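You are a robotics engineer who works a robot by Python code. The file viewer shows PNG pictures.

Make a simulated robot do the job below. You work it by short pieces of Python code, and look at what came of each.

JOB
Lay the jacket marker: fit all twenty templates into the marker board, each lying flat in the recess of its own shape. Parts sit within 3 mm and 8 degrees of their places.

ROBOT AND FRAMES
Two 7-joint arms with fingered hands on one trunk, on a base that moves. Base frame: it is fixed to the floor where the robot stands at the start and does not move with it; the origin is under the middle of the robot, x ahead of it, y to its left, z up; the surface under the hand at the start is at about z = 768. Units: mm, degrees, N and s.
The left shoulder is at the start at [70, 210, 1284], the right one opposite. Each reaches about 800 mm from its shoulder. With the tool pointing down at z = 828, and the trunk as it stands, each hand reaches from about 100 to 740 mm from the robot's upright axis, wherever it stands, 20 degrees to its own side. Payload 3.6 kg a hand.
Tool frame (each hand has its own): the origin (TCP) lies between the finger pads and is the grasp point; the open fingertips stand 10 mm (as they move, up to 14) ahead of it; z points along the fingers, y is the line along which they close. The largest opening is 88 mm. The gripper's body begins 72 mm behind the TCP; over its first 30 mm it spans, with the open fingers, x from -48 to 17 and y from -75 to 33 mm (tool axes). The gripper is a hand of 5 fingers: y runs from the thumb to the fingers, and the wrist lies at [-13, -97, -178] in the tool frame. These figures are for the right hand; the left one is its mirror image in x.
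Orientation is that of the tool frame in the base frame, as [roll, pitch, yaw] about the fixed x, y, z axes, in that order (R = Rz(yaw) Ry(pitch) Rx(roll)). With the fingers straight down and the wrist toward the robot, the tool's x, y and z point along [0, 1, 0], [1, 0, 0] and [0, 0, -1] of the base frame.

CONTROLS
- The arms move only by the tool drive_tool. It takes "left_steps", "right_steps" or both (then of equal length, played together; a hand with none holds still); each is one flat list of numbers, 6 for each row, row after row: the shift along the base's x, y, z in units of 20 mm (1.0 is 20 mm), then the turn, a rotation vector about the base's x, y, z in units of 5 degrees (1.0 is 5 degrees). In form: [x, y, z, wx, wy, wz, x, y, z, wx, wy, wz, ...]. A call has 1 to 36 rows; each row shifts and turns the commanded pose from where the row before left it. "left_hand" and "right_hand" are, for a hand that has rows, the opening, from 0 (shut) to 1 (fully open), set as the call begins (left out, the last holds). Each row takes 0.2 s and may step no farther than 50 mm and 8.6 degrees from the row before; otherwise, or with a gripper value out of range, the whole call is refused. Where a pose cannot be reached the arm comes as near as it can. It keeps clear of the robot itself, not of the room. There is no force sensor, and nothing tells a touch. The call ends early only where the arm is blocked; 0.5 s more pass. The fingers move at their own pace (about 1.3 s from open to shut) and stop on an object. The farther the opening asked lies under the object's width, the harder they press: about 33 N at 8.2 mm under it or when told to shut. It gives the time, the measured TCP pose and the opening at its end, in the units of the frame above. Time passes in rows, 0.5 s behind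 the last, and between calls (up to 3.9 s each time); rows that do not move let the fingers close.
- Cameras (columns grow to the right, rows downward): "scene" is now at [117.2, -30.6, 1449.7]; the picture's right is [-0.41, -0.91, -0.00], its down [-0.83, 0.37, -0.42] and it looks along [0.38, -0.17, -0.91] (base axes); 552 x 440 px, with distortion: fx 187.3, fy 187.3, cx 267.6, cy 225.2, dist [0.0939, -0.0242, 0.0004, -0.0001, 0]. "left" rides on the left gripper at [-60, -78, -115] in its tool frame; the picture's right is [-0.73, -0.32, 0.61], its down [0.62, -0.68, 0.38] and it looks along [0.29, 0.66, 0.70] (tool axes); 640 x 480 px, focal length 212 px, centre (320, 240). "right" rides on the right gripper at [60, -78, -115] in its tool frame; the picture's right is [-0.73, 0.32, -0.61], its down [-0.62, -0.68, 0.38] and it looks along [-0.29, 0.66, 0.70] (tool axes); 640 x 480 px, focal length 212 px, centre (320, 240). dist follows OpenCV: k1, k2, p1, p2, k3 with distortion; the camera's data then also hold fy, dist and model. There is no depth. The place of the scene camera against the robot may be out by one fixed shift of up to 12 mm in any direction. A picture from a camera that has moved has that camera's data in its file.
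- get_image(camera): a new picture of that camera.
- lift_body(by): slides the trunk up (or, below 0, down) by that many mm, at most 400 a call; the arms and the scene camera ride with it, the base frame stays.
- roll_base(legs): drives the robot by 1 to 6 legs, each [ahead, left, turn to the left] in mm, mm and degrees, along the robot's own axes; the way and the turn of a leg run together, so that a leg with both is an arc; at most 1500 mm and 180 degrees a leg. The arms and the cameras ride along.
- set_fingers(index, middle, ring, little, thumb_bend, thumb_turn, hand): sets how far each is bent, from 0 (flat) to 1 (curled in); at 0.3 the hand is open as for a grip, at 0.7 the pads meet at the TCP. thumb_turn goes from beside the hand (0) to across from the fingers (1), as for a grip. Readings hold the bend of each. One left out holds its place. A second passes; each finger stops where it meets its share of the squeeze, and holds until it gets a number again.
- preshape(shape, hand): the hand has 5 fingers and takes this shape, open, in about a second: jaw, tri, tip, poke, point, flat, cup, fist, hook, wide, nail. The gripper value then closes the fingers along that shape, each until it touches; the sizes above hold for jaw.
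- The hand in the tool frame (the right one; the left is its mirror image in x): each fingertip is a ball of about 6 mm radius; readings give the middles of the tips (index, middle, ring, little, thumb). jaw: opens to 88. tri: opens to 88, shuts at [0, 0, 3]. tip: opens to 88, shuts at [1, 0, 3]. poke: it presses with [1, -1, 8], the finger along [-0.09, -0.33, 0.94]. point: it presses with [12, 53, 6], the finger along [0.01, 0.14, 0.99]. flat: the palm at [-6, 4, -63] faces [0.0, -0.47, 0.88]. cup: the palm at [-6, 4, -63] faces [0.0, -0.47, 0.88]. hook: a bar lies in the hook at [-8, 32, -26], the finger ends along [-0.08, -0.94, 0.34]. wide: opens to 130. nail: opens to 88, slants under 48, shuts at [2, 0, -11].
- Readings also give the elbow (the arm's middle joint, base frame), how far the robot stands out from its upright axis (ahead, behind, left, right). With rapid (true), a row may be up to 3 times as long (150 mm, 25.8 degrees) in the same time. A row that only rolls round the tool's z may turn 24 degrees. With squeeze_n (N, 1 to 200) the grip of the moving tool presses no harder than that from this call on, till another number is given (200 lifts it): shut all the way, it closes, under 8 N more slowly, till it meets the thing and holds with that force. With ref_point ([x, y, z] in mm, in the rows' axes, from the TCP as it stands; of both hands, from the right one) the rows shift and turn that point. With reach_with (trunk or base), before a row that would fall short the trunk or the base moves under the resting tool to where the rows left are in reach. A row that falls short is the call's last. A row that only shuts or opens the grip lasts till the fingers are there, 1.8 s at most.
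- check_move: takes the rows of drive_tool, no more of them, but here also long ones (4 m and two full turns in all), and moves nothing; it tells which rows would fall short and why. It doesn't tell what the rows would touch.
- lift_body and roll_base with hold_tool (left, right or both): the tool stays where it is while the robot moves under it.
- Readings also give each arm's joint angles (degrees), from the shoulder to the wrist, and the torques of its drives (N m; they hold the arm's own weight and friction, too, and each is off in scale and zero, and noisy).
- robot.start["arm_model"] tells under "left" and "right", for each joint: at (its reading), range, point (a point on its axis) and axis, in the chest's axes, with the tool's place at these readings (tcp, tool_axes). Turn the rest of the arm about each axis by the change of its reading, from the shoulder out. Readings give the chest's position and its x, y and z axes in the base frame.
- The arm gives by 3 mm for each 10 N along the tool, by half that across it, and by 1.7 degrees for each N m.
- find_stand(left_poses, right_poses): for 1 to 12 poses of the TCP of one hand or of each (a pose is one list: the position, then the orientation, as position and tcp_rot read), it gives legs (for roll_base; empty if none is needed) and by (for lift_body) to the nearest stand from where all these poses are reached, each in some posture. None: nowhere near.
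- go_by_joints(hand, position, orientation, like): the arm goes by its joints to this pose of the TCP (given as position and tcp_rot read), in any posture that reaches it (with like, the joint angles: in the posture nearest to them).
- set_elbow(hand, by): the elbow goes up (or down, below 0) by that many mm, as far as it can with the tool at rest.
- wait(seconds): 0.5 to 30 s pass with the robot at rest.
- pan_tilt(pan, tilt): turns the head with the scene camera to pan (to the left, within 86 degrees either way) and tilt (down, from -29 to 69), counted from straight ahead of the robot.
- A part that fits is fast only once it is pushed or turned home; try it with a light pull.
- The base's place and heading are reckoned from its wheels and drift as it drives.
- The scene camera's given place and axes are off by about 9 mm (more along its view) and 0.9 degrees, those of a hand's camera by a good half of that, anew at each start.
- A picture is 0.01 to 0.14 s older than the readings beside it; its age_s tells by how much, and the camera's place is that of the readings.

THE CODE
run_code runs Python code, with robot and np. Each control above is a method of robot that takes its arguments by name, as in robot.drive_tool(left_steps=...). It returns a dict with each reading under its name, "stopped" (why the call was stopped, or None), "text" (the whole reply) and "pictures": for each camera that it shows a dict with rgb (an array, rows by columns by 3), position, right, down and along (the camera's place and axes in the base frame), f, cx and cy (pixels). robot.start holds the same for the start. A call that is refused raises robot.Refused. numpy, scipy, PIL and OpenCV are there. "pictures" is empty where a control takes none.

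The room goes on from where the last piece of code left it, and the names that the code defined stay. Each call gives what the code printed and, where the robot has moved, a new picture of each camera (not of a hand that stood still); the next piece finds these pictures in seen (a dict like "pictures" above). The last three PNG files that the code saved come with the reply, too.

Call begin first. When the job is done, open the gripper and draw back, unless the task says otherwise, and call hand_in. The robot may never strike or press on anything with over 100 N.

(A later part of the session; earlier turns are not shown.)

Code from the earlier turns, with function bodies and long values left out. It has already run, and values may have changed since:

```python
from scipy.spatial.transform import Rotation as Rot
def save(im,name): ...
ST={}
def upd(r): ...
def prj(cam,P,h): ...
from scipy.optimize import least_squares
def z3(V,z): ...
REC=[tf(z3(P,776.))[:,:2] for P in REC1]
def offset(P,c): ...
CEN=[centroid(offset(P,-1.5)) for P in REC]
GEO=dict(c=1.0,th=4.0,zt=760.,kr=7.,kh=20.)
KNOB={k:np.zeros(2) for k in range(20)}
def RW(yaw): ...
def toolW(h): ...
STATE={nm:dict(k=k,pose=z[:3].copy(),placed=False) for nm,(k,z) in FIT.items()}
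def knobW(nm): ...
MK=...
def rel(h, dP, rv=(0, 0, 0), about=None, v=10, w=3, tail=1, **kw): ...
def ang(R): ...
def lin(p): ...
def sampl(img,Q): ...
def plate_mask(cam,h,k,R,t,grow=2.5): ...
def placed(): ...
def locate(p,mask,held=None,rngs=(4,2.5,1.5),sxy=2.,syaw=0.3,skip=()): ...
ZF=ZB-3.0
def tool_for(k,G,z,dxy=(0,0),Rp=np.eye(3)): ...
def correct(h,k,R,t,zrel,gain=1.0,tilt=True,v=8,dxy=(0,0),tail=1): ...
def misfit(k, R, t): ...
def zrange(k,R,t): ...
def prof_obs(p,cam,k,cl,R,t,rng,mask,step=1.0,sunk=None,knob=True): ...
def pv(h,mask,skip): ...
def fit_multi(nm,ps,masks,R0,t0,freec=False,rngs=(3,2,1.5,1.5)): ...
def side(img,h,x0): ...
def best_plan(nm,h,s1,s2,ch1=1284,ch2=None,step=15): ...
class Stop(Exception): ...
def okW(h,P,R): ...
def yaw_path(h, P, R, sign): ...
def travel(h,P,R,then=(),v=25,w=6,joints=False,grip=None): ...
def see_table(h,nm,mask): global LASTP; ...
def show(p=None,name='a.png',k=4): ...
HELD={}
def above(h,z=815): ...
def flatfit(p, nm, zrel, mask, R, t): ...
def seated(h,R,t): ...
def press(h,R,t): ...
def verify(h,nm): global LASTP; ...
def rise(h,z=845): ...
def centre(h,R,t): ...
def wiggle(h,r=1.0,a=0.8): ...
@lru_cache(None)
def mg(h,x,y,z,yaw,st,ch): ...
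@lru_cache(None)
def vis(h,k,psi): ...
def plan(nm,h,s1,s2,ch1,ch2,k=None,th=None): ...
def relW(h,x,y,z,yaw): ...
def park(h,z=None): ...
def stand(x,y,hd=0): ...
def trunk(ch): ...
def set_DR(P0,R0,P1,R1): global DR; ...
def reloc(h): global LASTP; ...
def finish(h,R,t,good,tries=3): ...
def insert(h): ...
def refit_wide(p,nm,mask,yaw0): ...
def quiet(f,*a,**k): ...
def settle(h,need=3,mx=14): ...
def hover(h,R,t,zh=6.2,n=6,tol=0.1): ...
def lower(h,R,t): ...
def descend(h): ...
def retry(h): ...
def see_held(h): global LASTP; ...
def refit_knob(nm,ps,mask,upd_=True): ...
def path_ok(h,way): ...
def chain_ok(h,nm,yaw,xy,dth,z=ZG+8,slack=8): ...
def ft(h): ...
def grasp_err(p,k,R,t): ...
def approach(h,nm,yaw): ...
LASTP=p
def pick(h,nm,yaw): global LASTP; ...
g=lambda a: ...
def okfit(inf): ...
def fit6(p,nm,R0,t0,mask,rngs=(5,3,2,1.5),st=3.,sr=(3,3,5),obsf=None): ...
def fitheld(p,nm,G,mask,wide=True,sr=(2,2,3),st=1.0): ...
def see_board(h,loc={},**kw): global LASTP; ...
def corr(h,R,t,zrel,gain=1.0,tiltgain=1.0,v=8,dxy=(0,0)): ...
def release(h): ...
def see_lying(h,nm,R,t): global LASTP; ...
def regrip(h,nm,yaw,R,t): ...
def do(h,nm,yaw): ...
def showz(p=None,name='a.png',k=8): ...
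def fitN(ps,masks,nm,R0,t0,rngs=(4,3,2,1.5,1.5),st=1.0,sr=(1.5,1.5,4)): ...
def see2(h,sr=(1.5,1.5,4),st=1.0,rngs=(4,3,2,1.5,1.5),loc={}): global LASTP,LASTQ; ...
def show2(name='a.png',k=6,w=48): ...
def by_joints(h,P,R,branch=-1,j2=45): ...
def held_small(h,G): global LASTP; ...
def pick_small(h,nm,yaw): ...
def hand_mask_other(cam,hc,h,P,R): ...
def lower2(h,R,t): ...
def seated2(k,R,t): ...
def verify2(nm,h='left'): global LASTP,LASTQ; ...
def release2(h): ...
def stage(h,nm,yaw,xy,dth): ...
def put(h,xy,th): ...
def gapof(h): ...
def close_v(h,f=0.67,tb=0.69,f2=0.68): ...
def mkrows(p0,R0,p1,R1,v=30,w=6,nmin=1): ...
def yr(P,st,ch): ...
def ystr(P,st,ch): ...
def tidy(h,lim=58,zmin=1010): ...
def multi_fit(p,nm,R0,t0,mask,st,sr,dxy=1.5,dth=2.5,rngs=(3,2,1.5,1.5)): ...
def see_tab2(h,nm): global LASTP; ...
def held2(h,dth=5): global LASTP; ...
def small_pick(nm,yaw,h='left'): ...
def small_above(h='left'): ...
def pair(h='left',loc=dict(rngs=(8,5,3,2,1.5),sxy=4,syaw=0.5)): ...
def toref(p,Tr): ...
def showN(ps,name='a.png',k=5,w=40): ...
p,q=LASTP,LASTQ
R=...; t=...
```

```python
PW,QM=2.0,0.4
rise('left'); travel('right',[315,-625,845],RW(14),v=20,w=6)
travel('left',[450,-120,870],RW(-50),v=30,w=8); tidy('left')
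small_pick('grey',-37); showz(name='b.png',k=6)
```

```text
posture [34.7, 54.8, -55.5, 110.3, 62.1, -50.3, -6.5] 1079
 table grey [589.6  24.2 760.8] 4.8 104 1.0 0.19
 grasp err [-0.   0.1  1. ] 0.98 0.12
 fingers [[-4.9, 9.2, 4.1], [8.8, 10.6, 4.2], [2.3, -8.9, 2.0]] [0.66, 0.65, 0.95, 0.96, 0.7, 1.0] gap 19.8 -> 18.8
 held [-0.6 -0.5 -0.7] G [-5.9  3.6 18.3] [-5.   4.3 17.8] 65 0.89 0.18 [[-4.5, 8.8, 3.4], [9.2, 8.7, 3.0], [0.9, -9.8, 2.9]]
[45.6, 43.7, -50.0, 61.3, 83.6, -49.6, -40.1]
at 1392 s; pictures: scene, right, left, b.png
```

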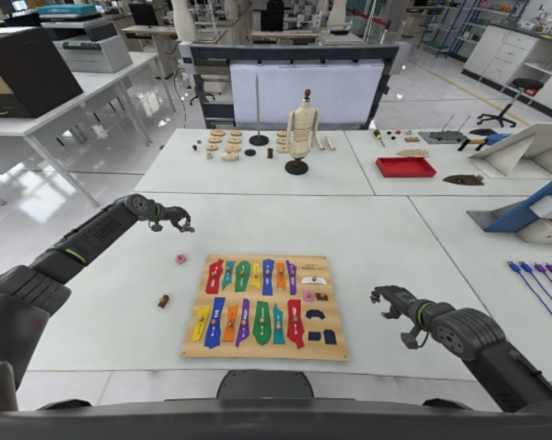

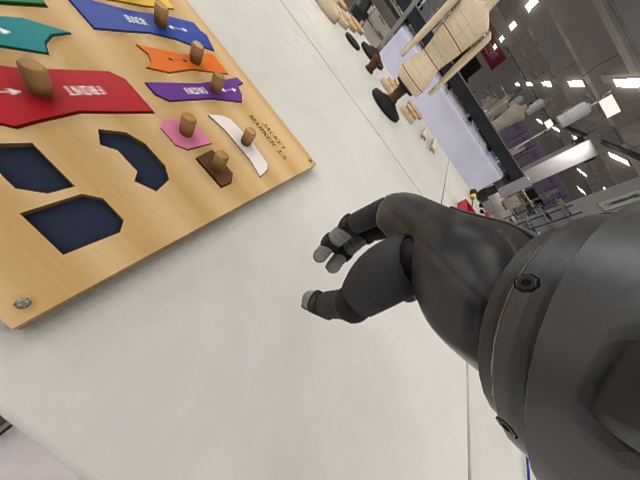

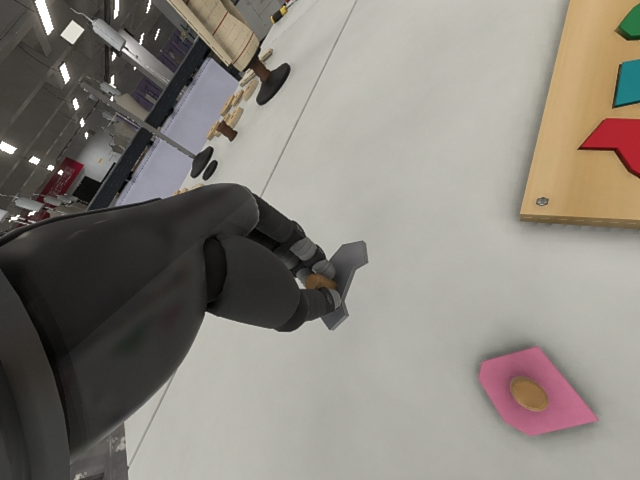

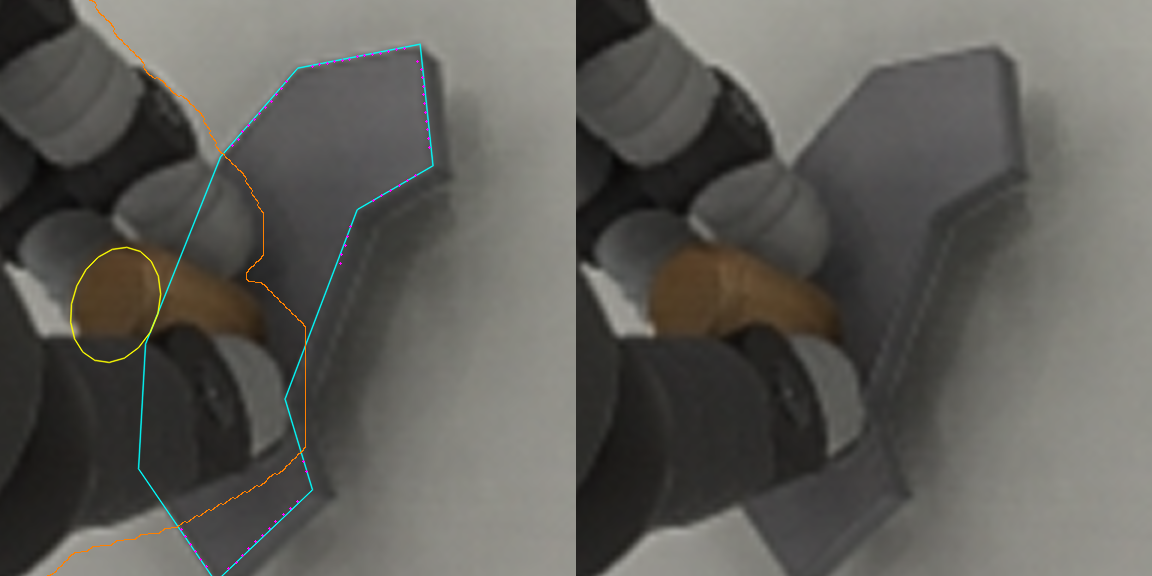

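```python
PW,QM=0.1,0.3
try:
    R,t,err=small_above(); R,t,err=see2('left',sr=(3,3,4))
finally: show2(w=56,k=5)
print(ST['left_joint angles'])
```

```text
err [ 1.1  0.9 47.9  0.2  1.   0.3] mis 0.78 z [47.6 48.2] | loc 537 0.18 282 0.16 | part [87, 83] 0.84 0.93 0.09 [0.08 0.06 0.13 0.23 0.27 0.14] G [-5.   4.1 17.9]
 err [ 1.2  0.9 47.9  0.2  1.   0.3] mis 0.79 z [47.6 48.2] | loc 534 0.18 284 0.16 | part [87, 84] 0.84 0.92 0.09 [0.08 0.06 0.13 0.23 0.27 0.14] G [-5.   4.1 17.9]
[36.7, 5.0, -88.5, 107.1, 6.9, -80.6, 57.6]
at 1399 s; pictures: scene, left, a.png
```

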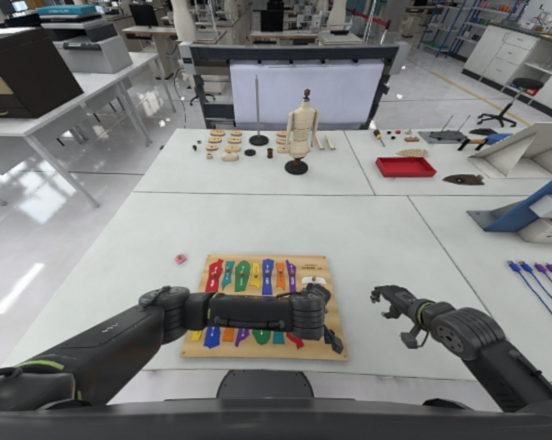

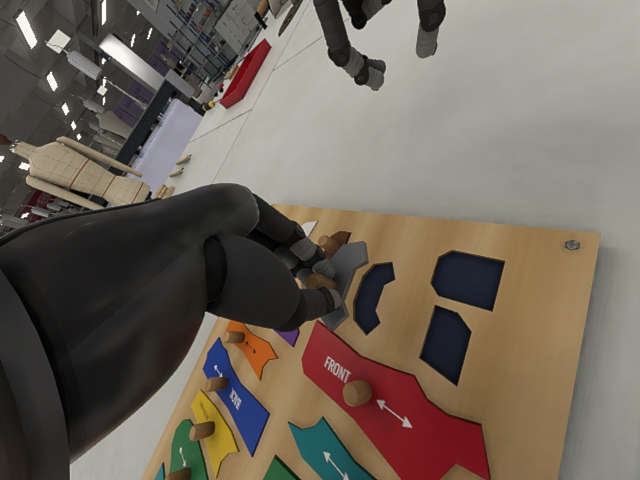

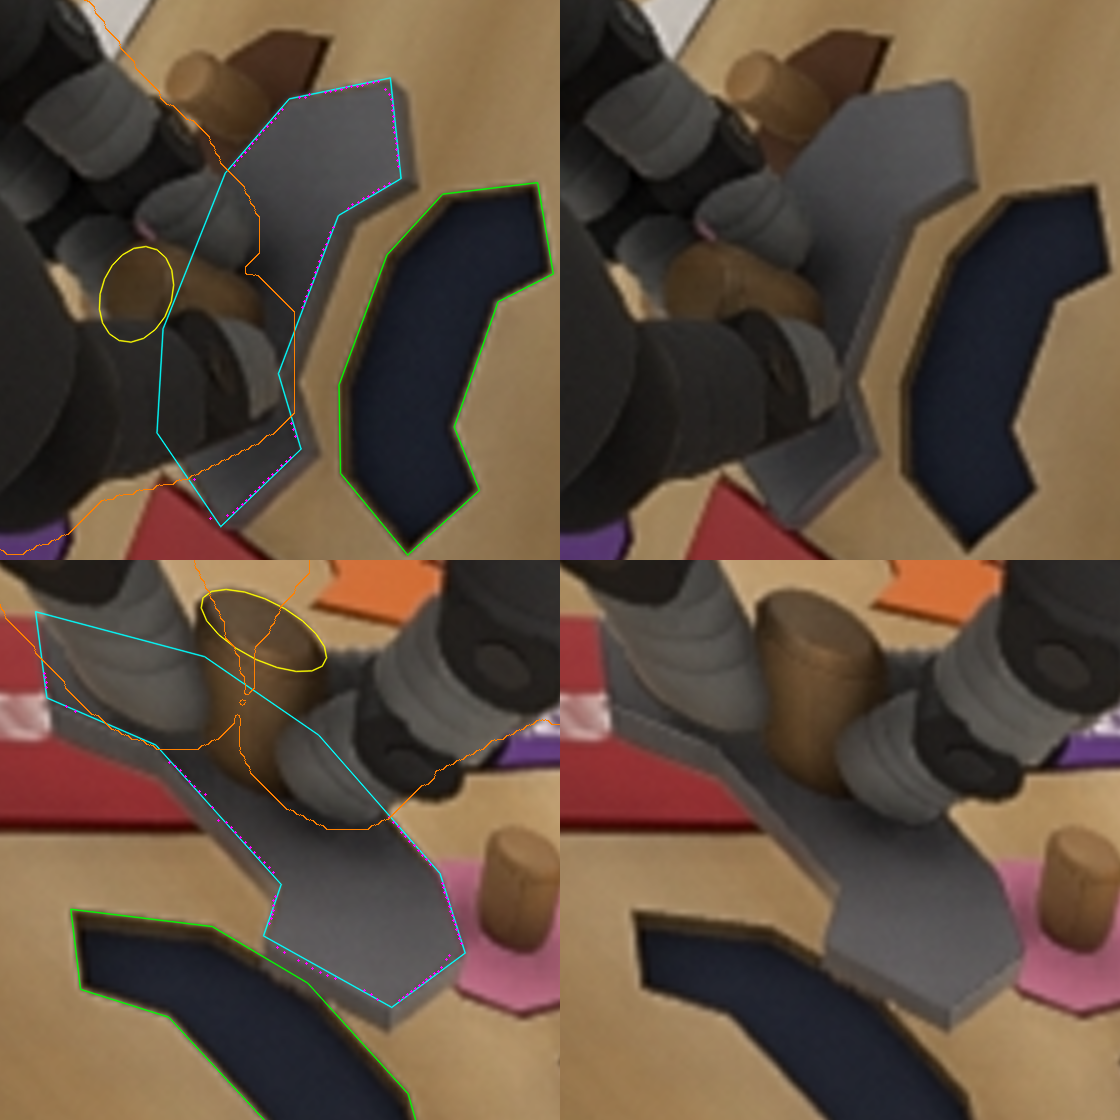

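```python
PW,QM=0.5,0.35
try:
    R,t,good=lower2('left',R,t); print(good)
finally: show2(w=56,k=5)
```

```text
err [ 0.1 -1.  27.1  0.4 -1.8 -0.1] mis 0.35 z [26.5 27.5] | loc 474 0.21 238 0.15 | part [94, 70] 0.88 0.96 0.22 [0.13 0.08 0.2  0.35 0.32 0.22] G [-5.1  4.2 18.1]
 err [-0.7  0.4 12.2  1.  -1.3  0.6] mis 0.41 z [11.4 12.8] | loc 429 0.21 194 0.16 | part [96, 78] 0.97 0.98 0.18 [0.15 0.07 0.24 0.4  0.34 0.26] G [-5.1  4.1 17.9]
 err [ 0.5  0.3  6.1 -0.2  0.2 -0.2] mis -0.0 z [6.  6.2] | loc 399 0.24 191 0.14 | part [88, 74] 0.94 0.99 0.12 [0.14 0.06 0.22 0.36 0.32 0.25] G [-5.1  4.1 17.8]
 err [-0.3  0.   0.5  0.7 -0.4  0.1] mis -0.29 z [0.1 0.9] | loc 379 0.26 169 0.15 | part [95, 73] 0.99 1.0 0.17 [0.15 0.07 0.23 0.39 0.35 0.27] G [-4.9  3.9 17.6]
True
at 1403 s; pictures: scene, left, a.png
```

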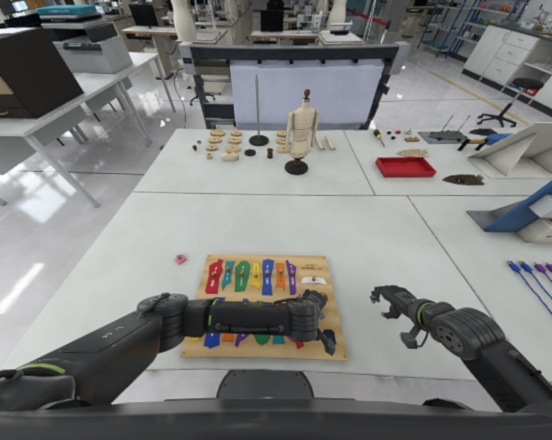

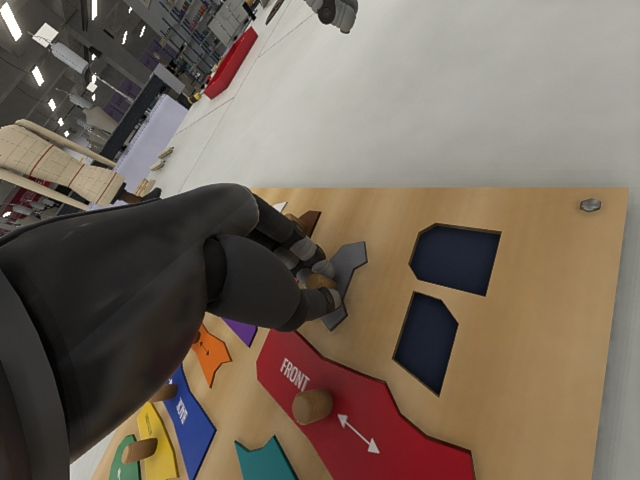

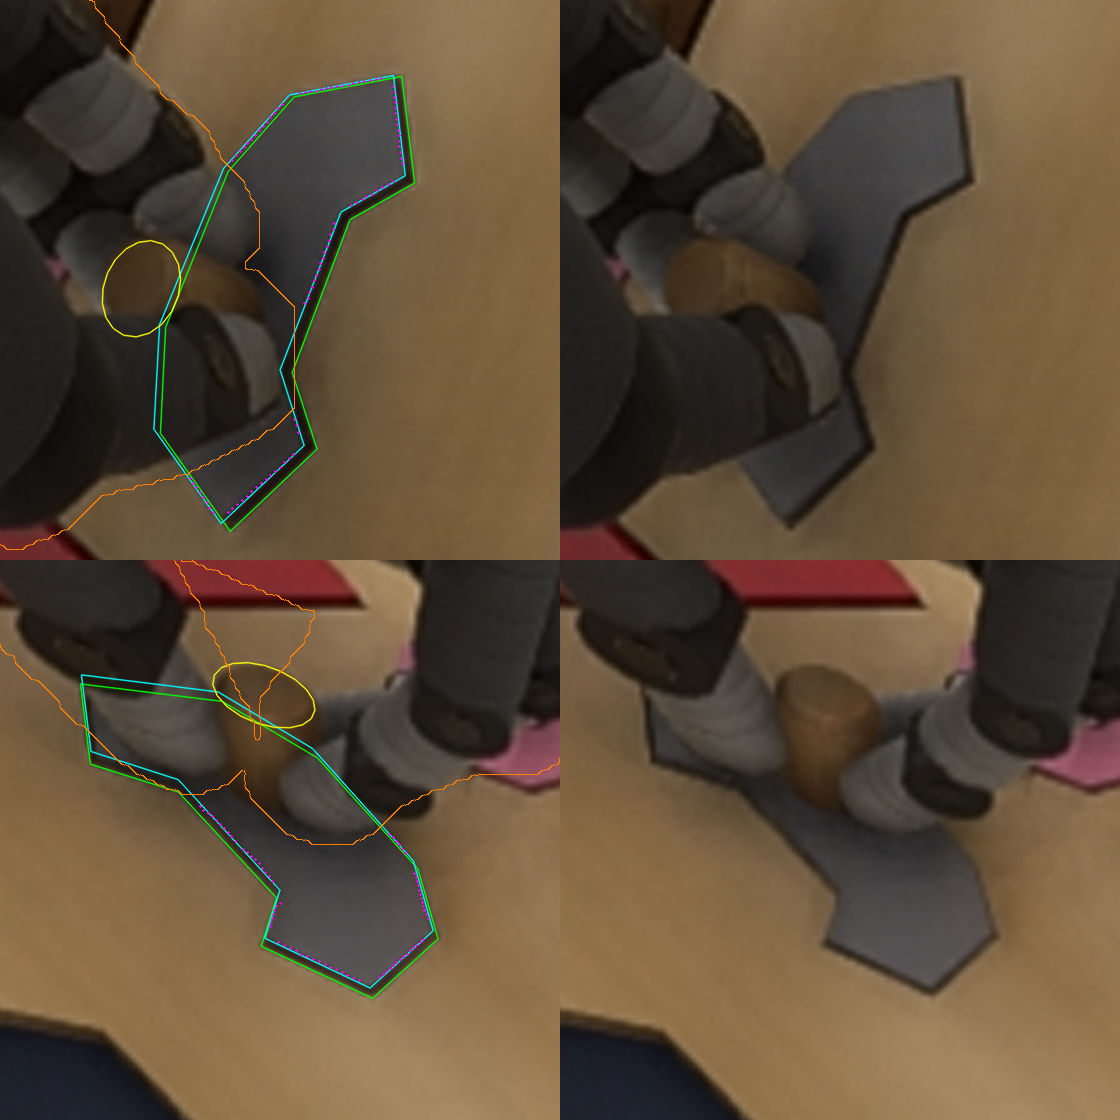

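```python
PW,QM=2.0,0.4
release2('left'); show2(w=56,k=4); rise('left')
for st2 in[(-10,-305,0),(-70,-310,0),(-80,-350,0)]:
    print(st2)
    for nm in['brown2','pinkF']:
        print(' ',nm,round(STATE[nm]['pose'][2]),[tuple(map(float,x[1:])) for x in sorted(best_plan(nm,'left',st2,st2,1230),key=lambda x:x[1]) if -95<x[1]<-20])
```

```text
released grey [ 0.44  0.63 -0.14  0.08 -0.78 -0.73] mis 0.37 [120, 127] 1.0 0.15 | loc 440 0.2 291 0.15
(-10, -305, 0)
  brown2 78 [(-90.0, -12.0, 29.0, 34.0, 0.56), (-75.0, 3.0, 25.0, 31.0, 0.59), (-60.0, 18.0, 23.0, 23.0, 0.56), (-45.0, 33.0, 17.0, 14.0, 0.56), (-30.0, 48.0, 9.0, 6.0, 0.56)]
  pinkF 46 [(-90.0, -44.0, 51.0, 27.0, 0.61), (-75.0, -29.0, 57.0, 26.0, 0.63), (-60.0, -14.0, 55.0, 21.0, 0.61), (-45.0, 1.0, 49.0, 13.0, 0.61), (-30.0, 16.0, 36.0, 5.0, 0.61)]
(-70, -310, 0)
  brown2 78 [(-90.0, -12.0, 37.0, 35.0, 0.56), (-75.0, 3.0, 34.0, 35.0, 0.59), (-60.0, 18.0, 31.0, 29.0, 0.56), (-45.0, 33.0, 19.0, 22.0, 0.56), (-30.0, 48.0, 12.0, 13.0, 0.56)]
  pinkF 46 [(-90.0, -44.0, 34.0, 27.0, 0.61), (-75.0, -29.0, 43.0, 27.0, 0.63), (-60.0, -14.0, 50.0, 26.0, 0.61), (-45.0, 1.0, 52.0, 19.0, 0.61), (-30.0, 16.0, 41.0, 11.0, 0.61)]
(-80, -350, 0)
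  brown2 78 [(-90.0, -12.0, 44.0, 41.0, 0.56), (-75.0, 3.0, 40.0, 37.0, 0.59), (-60.0, 18.0, 37.0, 32.0, 0.56), (-45.0, 33.0, 27.0, 22.0, 0.56), (-30.0, 48.0, 16.0, 14.0, 0.56)]
  pinkF 46 [(-90.0, -44.0, 20.0, 34.0, 0.61), (-75.0, -29.0, 33.0, 34.0, 0.63), (-60.0, -14.0, 41.0, 30.0, 0.61), (-45.0, 1.0, 47.0, 22.0, 0.61), (-30.0, 16.0, 48.0, 15.0, 0.61)]
at 1408 s; pictures: scene, left, a.png
```

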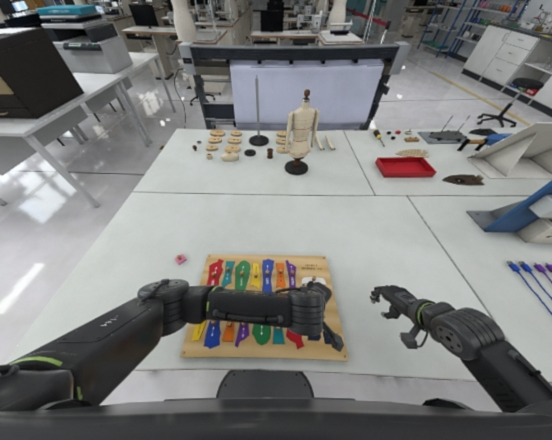

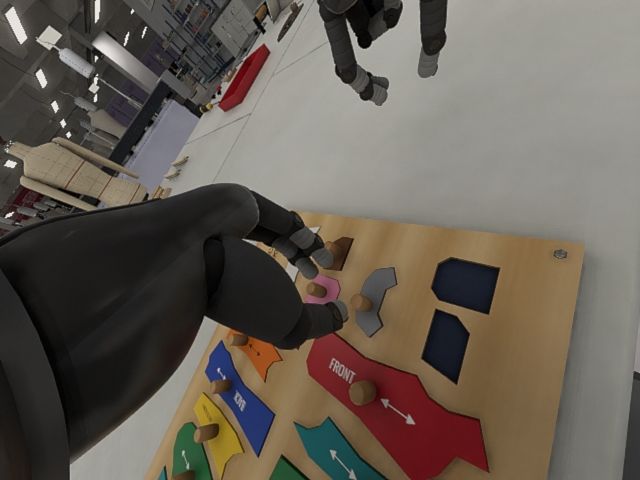

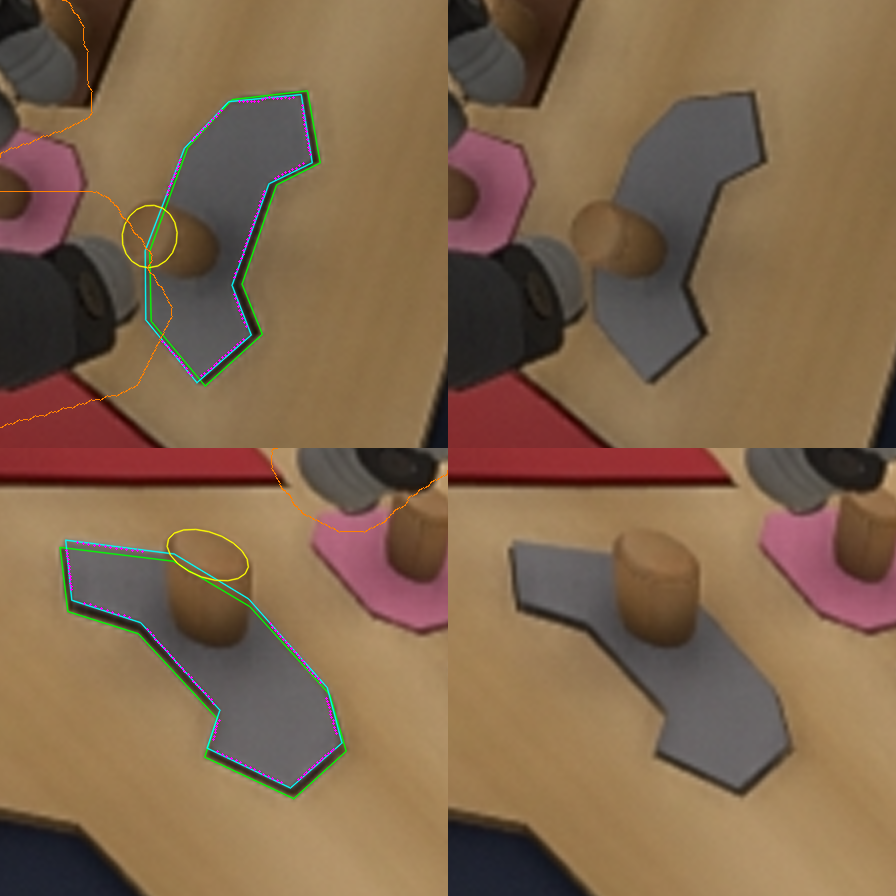

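```python
travel('left',[470,-60,885],RW(-55),v=30,w=8); tidy('left')
stand(-80,-350,0); reloc('left')
travel('right',[240,-615,845],RW(8),v=20,w=6); print(ST['right_joint angles'])
mk=MK['left','open']; PS=[]
for yaw,z in[(-20,835),(22,820)]:
    travel('left',np.r_[knobW('brown2')-[5,5],z+10],RW(yaw)); p,R,t,inf=see_table('left','brown2',mk); PS.append(p)
refit_knob('brown2',PS,mk); save(np.vstack([showz(p,None,k=5) for p in PS]),'a.png')
```

```text
posture [24.6, 52.0, -33.6, 102.2, 74.0, -61.2, -31.0] 1059
stand [ -84.9 -351.    -0.2]
reloc 1176 0.96 0.21
drift fix [ 0.9 -1.2 -0.2] 0.01 DR [-0.23  0.59 -0.38]
[-35.9, 34.5, 5.0, 137.4, 21.5, -61.0, 15.6]
 table brown2 [335.4  39.8 760.4] 77.2 68 1.0 0.19
 table brown2 [334.8  39.6 760.4] 77.4 63 1.0 0.11
 knob brown2 [-0.2  0.6] -> [ 0.5 -0.1] 16.7
at 1424 s; pictures: scene, right, left, a.png
```

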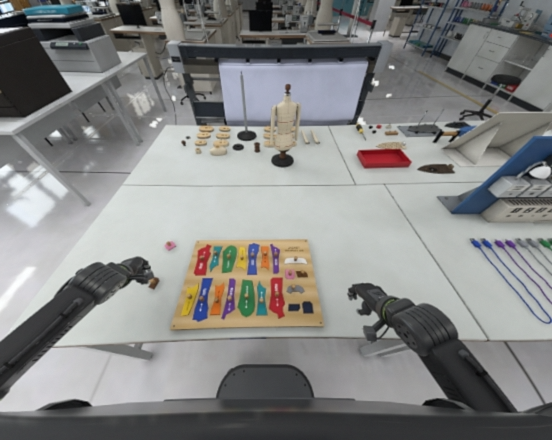

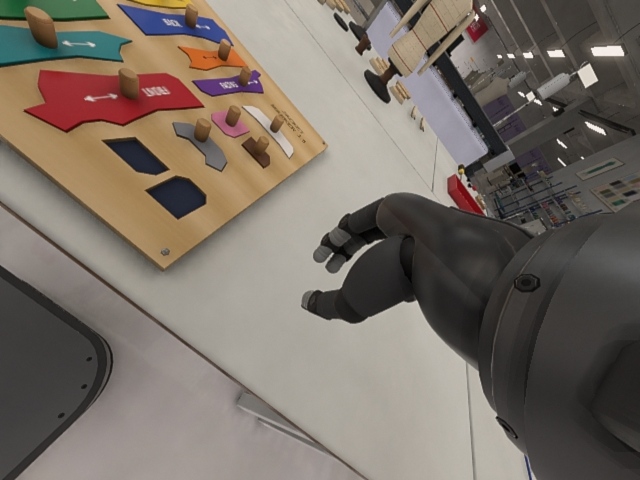

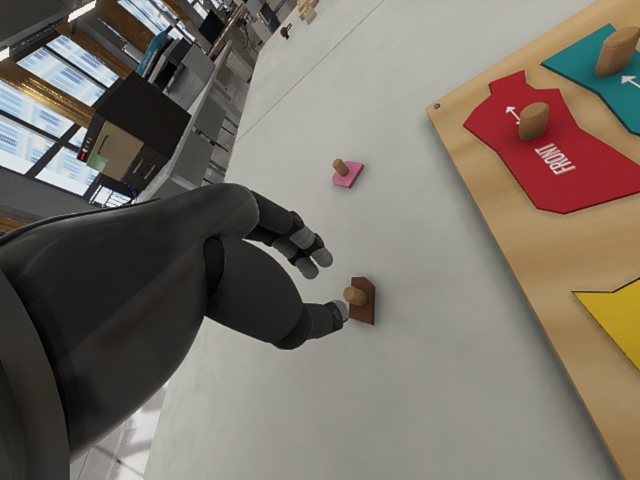

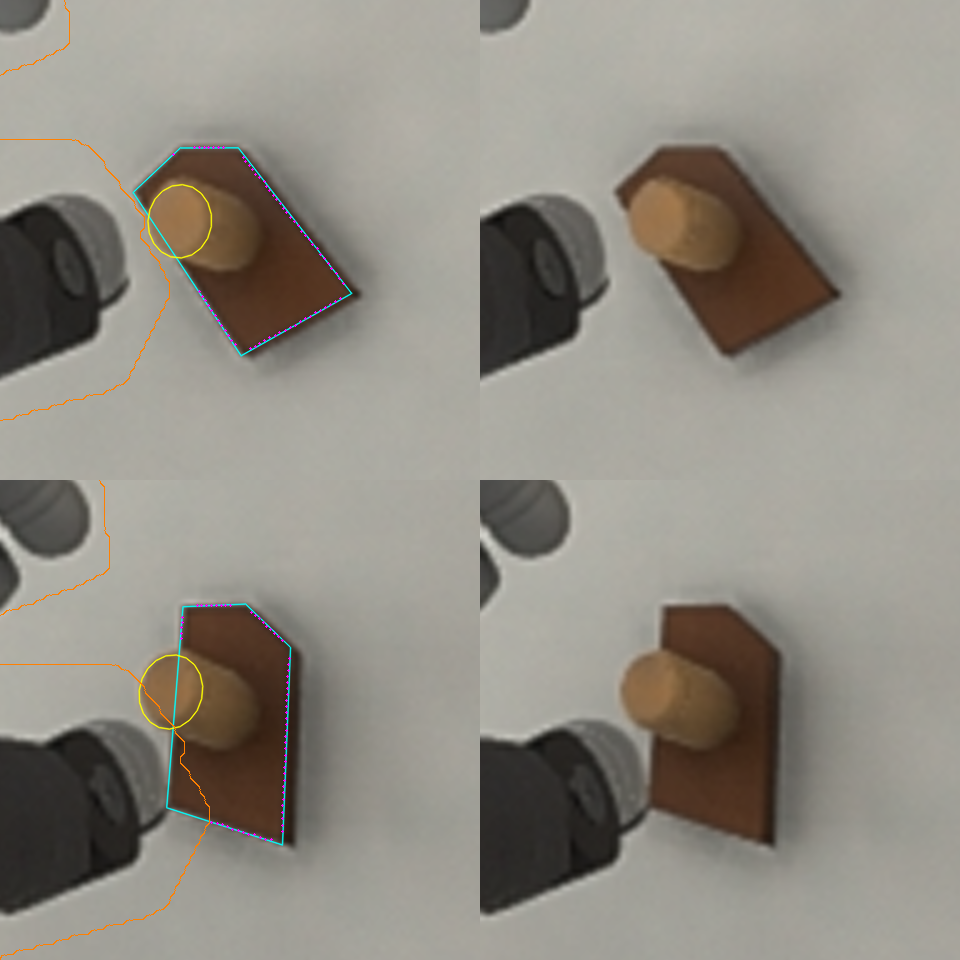

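```python
KNOB[18]=np.array([0.2,-0.2]); KNOB[16]=np.array([0.,-0.2])
small_pick('brown2',22); showz(name='b.png',k=6)
PW,QM=0.01,0.2
try:
    R,t,err=small_above(); R,t,err=see2('left',sr=(4,4,4),st=2)
finally: show2()
print(ST['left_joint angles'])
```

```text
table brown2 [334.6  39.2 760.4] 77.0 75 1.0 0.09
Traceback (most recent call last):
  File "code85", line 16, in pick_small
    G=approach(h,nm,yaw); HELD[h]=(nm,G); close_v(h); upd(robot.wait(seconds=1.5))
  File "code65", line 17, in approach
    p,R,t,inf=quiet(see_table,h,nm,mk); d=grasp_err(p,k,R,t)
              ~~~~~^^^^^^^^^^^^^^^^^^^
  File "code55", line 4, in quiet
    with contextlib.redirect_stdout(io.StringIO()): return f(*a,**k)
                                                           ~^^^^^^^^
  File "code43", line 43, in see_table
    if inf['fr']<0.6 or inf['n']<25: raise Stop('poor table fit')
                                     ^^^^^^^^^^^^^^^^^^^^^^^^^^^^
Stop: poor table fit
at 1427 s; pictures: scene, left
```

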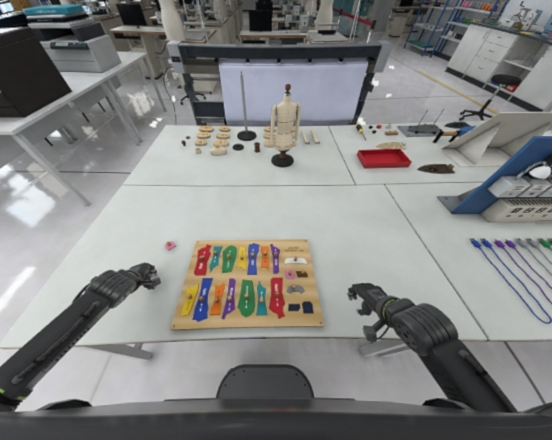

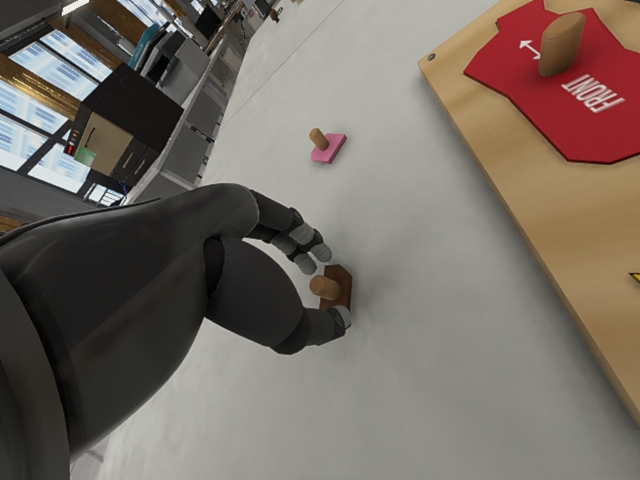

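```python
print(LASTP['fit'][2],ang(LASTP['fit'][1]),{k:v for k,v in LASTP['fit'][3].items() if k!='q'},toolW('left')[0],STATE['brown2']['pose'])
STATE['brown2']['pose']=np.array([334.6,39.2,77.2])
p,R,t,inf=see_tab2('left','brown2'); showz(k=6)
```

```text
[334.54899579  38.43797783 760.19804496] [ 0.00044022 -0.00011602 78.15239612] {'fr': 1.0, 'inl': 1.0, 'e': 0.13, 'n': 22, 'sd': array([0.19, 0.17, 0.25, 0.05, 0.05, 1.04])} [335.56855861  36.34548157 780.9       ] [334.58549793  39.34946558  77.25209991]
 table [334.6  38.4 760.2] [ 0. -0. 78.] 22 1.0 0.12 grasp err [ 0.1  0.5 -1.3]
at 1427 s; pictures: a.png
```

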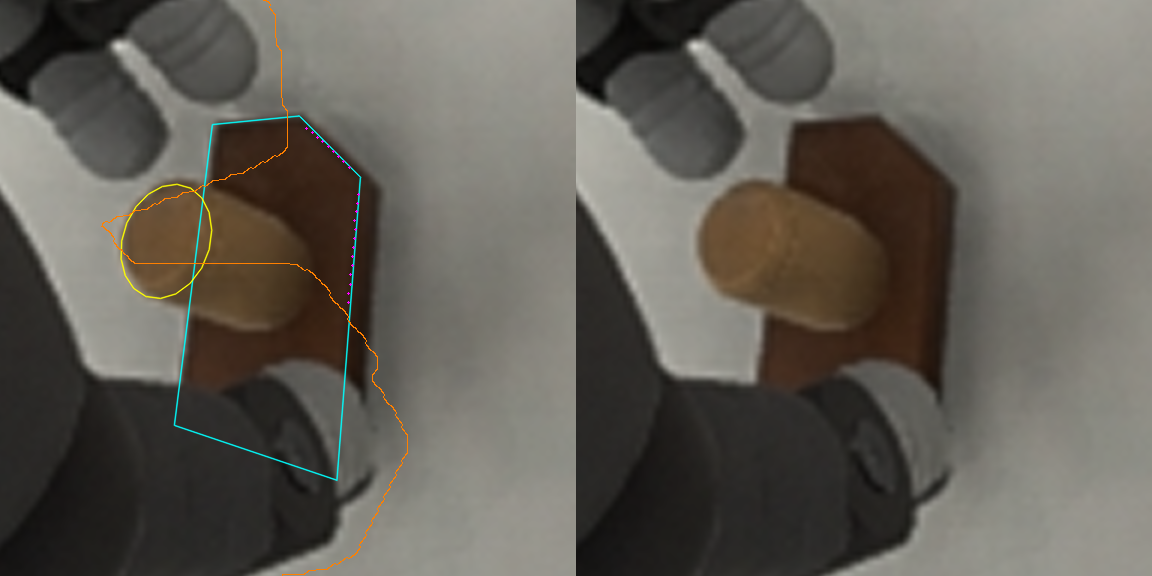

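```python
h='left';nm='brown2'
rel(h,[0.1,0.5,-1.2],v=4); p,R,t,inf=see_tab2(h,nm); Pm,Rm=p['tool0']; G=(Rm.T@R,Rm.T@(t-Pm)); HELD[h]=(nm,G)
close_v(h); upd(robot.wait(seconds=1.5)); rel(h,[0,0,6],v=3,tail=3); held_small(h,G); showz(name='b.png',k=6); rel(h,[0,0,51],v=15,tail=1)
PW,QM=0.01,0.2
try:
    R,t,err=small_above(); R,t,err=see2('left',sr=(4,4,4),st=2)
finally: show2()
print(ST['left_joint angles'])
```

```text
table [334.1  38.5 760.2] [ 0. -0. 78.] 22 1.0 0.08 grasp err [ 0.8  0.8 -1.5]
 fingers [[-4.5, 9.9, 4.2], [10.2, 10.9, 4.0], [1.1, -7.3, 2.4]] [0.65, 0.64, 0.95, 0.96, 0.69, 1.0] gap 18.8 -> 17.7
 held [ 0.3 -0.1 71.4] G [ 2.5  0.8 20.8] [ 3.7  2.6 20.9] 30 0.9 0.21 [[-4.9, 9.5, 4.9], [8.6, 11.0, 4.2], [0.2, -7.9, 1.5]]
 err [-3.2 -0.2 47.2 -1.5  3.   3.5] mis 3.84 z [46.2 48.2] | loc 511 0.22 299 0.19 | part [37, 44] 0.61 0.88 0.26 [0.15 0.12 0.23 0.9  0.67 0.69] G [ 3.1  1.4 22.2]
 err [-3.1 -0.3 46.7 -4.   4.6  3.1] mis 3.7 z [44.6 48.4] | loc 506 0.22 298 0.2 | part [39, 48] 0.65 0.87 0.29 [0.17 0.13 0.28 1.04 0.71 0.79] G [ 3.1  1.5 22.7]
[15.8, 12.6, -64.4, 115.8, 8.5, -75.3, 21.0]
at 1443 s; pictures: scene, left, b.png, a.png
```

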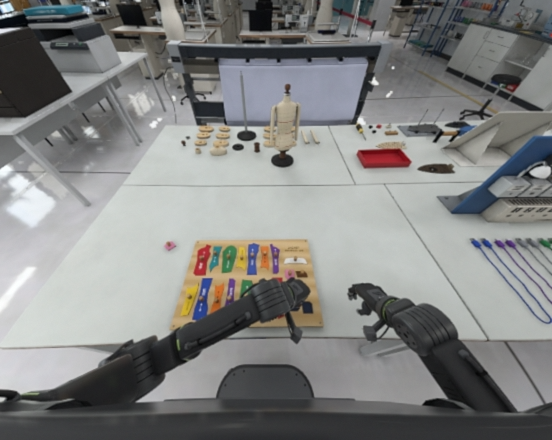

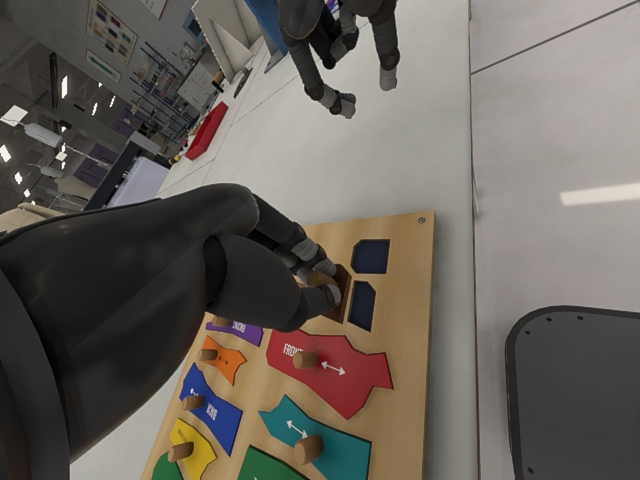

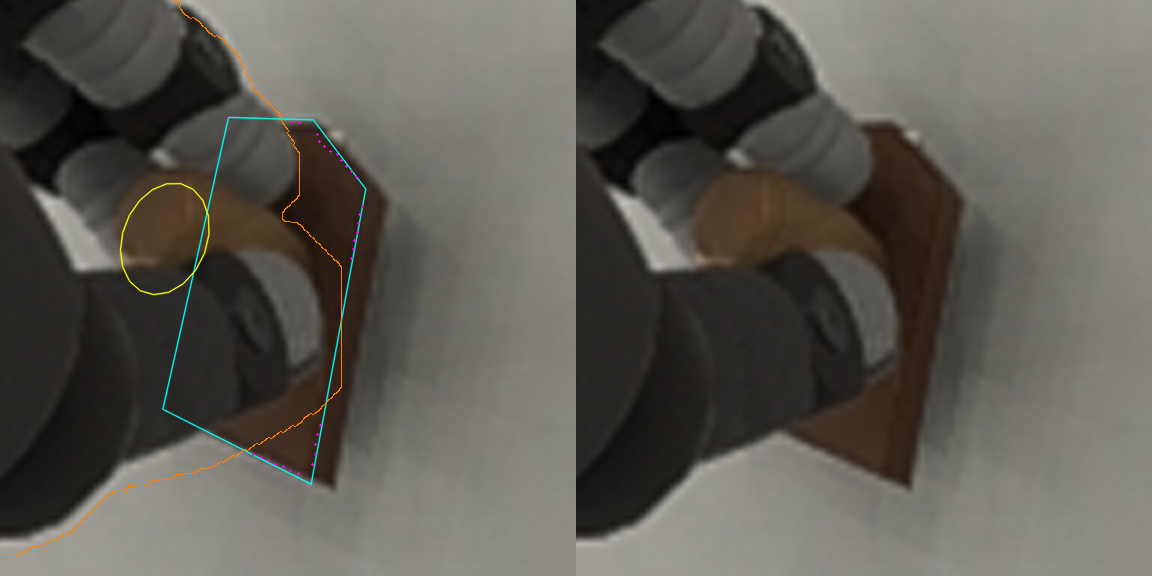

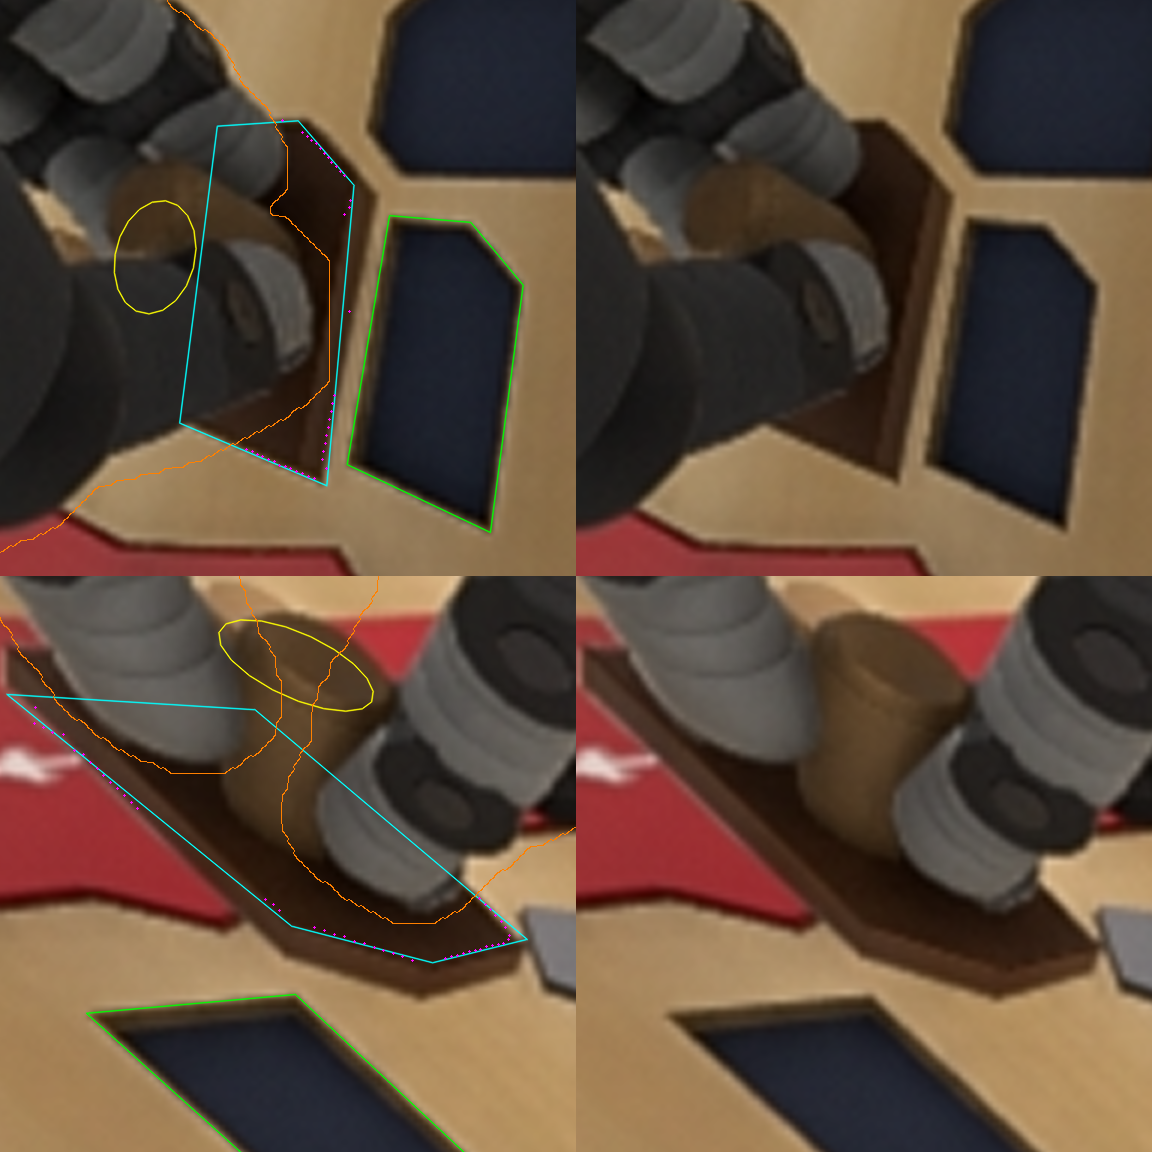

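```python
p,q=LASTP,LASTQ; k=18; Q=offset(REC[k],-GEO['c'])-CEN[k]; print(Q.round(1))
def box0(p,w=48): return np.clip(prj(p['c'],p['fit'][2],p['cam']).round().astype(int),w,[640-w,480-w])-w
b1,b2=box0(p),box0(q); R0,t0=p['fit'][1:3]
def near_idx(p,b,uv):
    U=(prj(p['c'],z3(Q,5)@R0.T+t0,p['cam'])-b+0.5)*6-0.5; return int(np.argmin(np.linalg.norm(U-uv,axis=1)))
pts=[(p,b1,(308,121),5),(p,b1,(360,185),5),(p,b1,(301,470),5),(p,b1,(375,197),0),(p,b1,(321,484),0),
     (q,b2,(286,344),5),(q,b2,(424,392),5),(q,b2,(518,367),5),(q,b2,(7,74),5),(q,b2,(286,379),0),(q,b2,(421,422),0),(q,b2,(516,397),0)]
obs=[(pp,(np.array(uv)+0.5)/6-0.5+b,np.r_[Q[near_idx(pp,b,uv)],z]) for pp,b,uv,z in pts]
def ps_(x): return Rot.from_rotvec(np.radians(x[3:])).as_matrix(),t0+x[:3]
def ff(x):
    R,t=ps_(x); return np.concatenate([prj(pp['c'],R@X+t,pp['cam'])-uv for pp,uv,X in obs])
sol=least_squares(ff,np.zeros(6)); R1,t1=ps_(sol.x); print('corners',np.r_[t1-np.r_[CEN[k],ZF],ang(R1)].round(1),sol.fun.round(1))
R,t,inf=fitN([p,q],[p['m'],q['m']],'brown2',R1,t1,rngs=(2,1.5,1.5),st=1,sr=(2,2,2))
print(np.r_[t-np.r_[CEN[k],ZF],ang(R)].round(1),inf['ns'],inf['fr'],inf['inl'],inf['e'],inf['sd']); show2()
```

```text
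[[-11.4  20.2]
 [-11.1 -11.9]
 [ -1.9 -19.8]
 [ 11.1 -19.6]
 [ 10.7  16.5]]
corners [-3.2 -0.1 49.4  4.2  2.5  1.6] [-0.4 -0.6 -0.6 -0.5 -0.6  1.2  0.7  0.   0.4  0.4 -0.   0.7  0.5  0.1  1.3  0.1 -0.4 -0.2 -0.8  0.3 -0.2  0.1  0.1 -0.1]
[-3.3 -0.1 49.6  6.1  3.5  2.6] [36, 51] 0.97 1.0 0.13 [0.12 0.1  0.17 0.63 0.49 0.41]
at 1443 s; pictures: a.png
```

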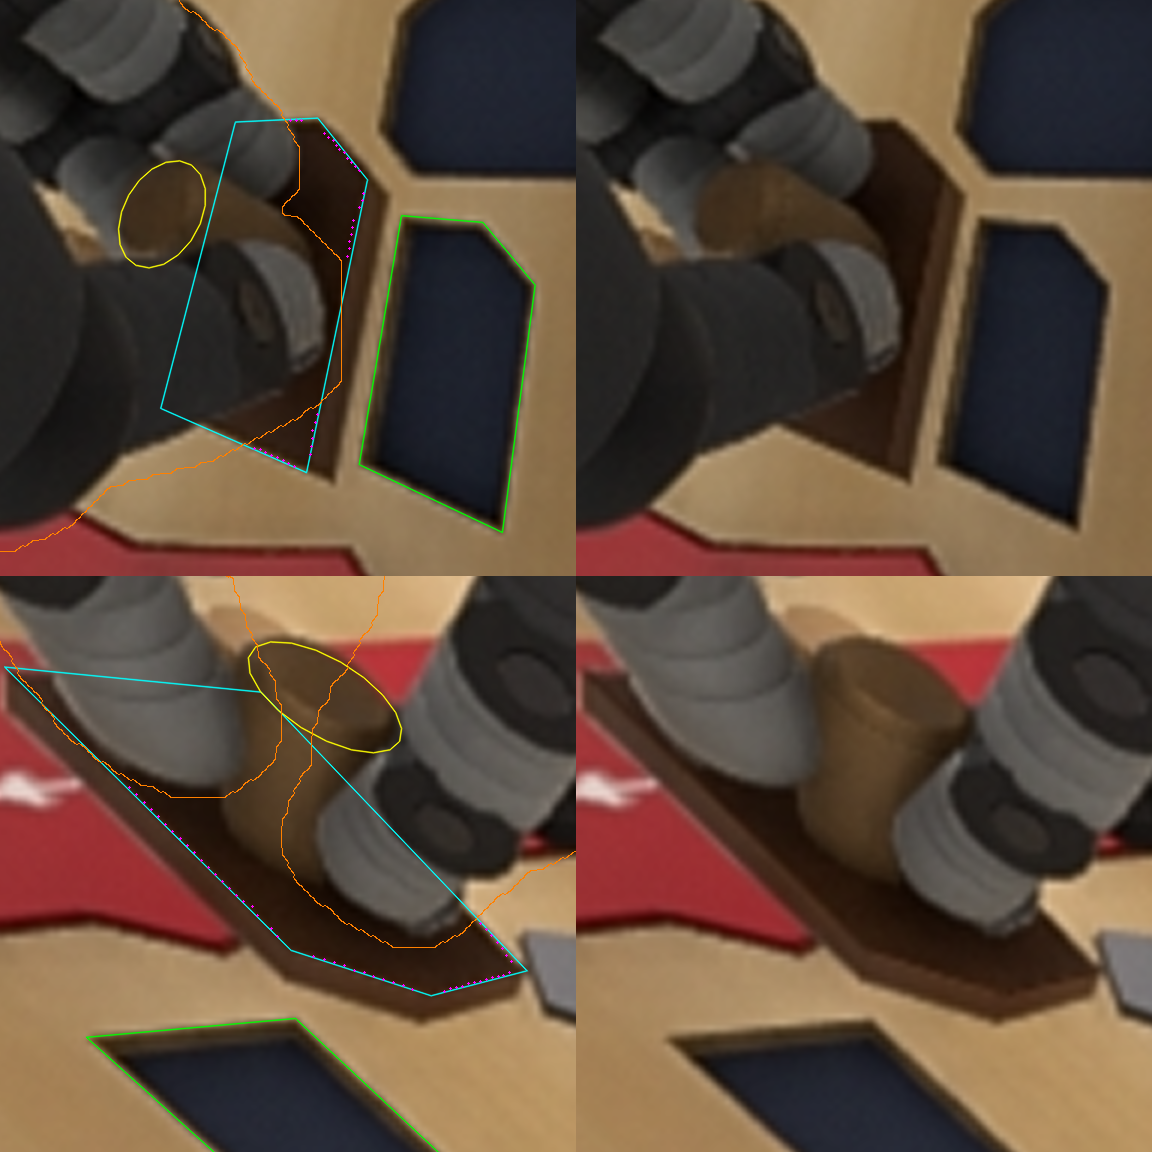

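```python
Rm_=Rot.from_matrix([R,R1]).mean().as_matrix(); tm=(t+t1)/2; Pm,Rm=LASTP['tool']; HELD['left']=('brown2',(Rm.T@Rm_,Rm.T@(tm-Pm)))
R,t=Rm_,tm; kw=dict(rngs=(2,1.5,1.5),sr=(0.8,0.8,2),st=0.7); h='left'
try:
    corr(h,R,t,28,v=12,tiltgain=1.0); R,t,err=see2(h,**kw)
    corr(h,R,t,12,v=8,tiltgain=0.4); R,t,err=see2(h,**kw)
    for i in range(6):
        corr(h,R,t,6,gain=0.7,tiltgain=0.4 if np.abs(ang(R)[:2]).max()>1.5 else 0); R,t,err=see2(h,**kw)
        if misfit(18,R,t)<0.05*i-0.1 and t[2]-ZF<7.5: break
finally: show2()
```

```text
err [ 1.1 -1.  27.7 -0.  -0.5  0.1] mis 0.49 z [27.6 27.8] | loc 429 0.24 270 0.16 | part [38, 49] 0.83 0.86 0.22 [0.13 0.09 0.18 0.55 0.47 0.41] G [ 3.   1.2 20.1]
 err [ 0.7  0.4 11.   0.1 -1.2 -0.3] mis 0.14 z [10.7 11.3] | loc 360 0.26 247 0.16 | part [28, 45] 0.82 0.99 0.16 [0.15 0.09 0.21 0.62 0.51 0.47] G [ 3.4  1.6 20.8]
 err [ 0.1 -1.   6.3 -0.6 -1.2 -1.1] mis 0.58 z [5.9 6.8] | loc 344 0.27 225 0.17 | part [27, 48] 0.86 0.99 0.2 [0.13 0.1  0.2  0.68 0.55 0.5 ] G [ 3.   2.  20.3]
 err [-0.3 -0.7  6.8 -0.8 -1.1 -0.4] mis 0.25 z [6.2 7.3] | loc 347 0.26 225 0.17 | part [26, 47] 0.84 1.0 0.21 [0.15 0.12 0.25 0.72 0.54 0.55] G [ 2.9  2.  20.1]
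 err [-0.3  0.8  6.  -0.4 -1.   0.2] mis 0.13 z [5.6 6.3] | loc 348 0.29 224 0.18 | part [32, 48] 0.91 0.97 0.19 [0.13 0.09 0.19 0.58 0.52 0.43] G [ 3.3  1.6 20.5]
 err [-0.3  0.5  5.2 -0.4 -1.  -0.1] mis -0.16 z [4.8 5.5] | loc 346 0.29 230 0.17 | part [31, 49] 0.84 0.93 0.2 [0.14 0.11 0.22 0.62 0.54 0.48] G [ 3.5  1.8 20.9]
at 1447 s; pictures: scene, left, a.png
```

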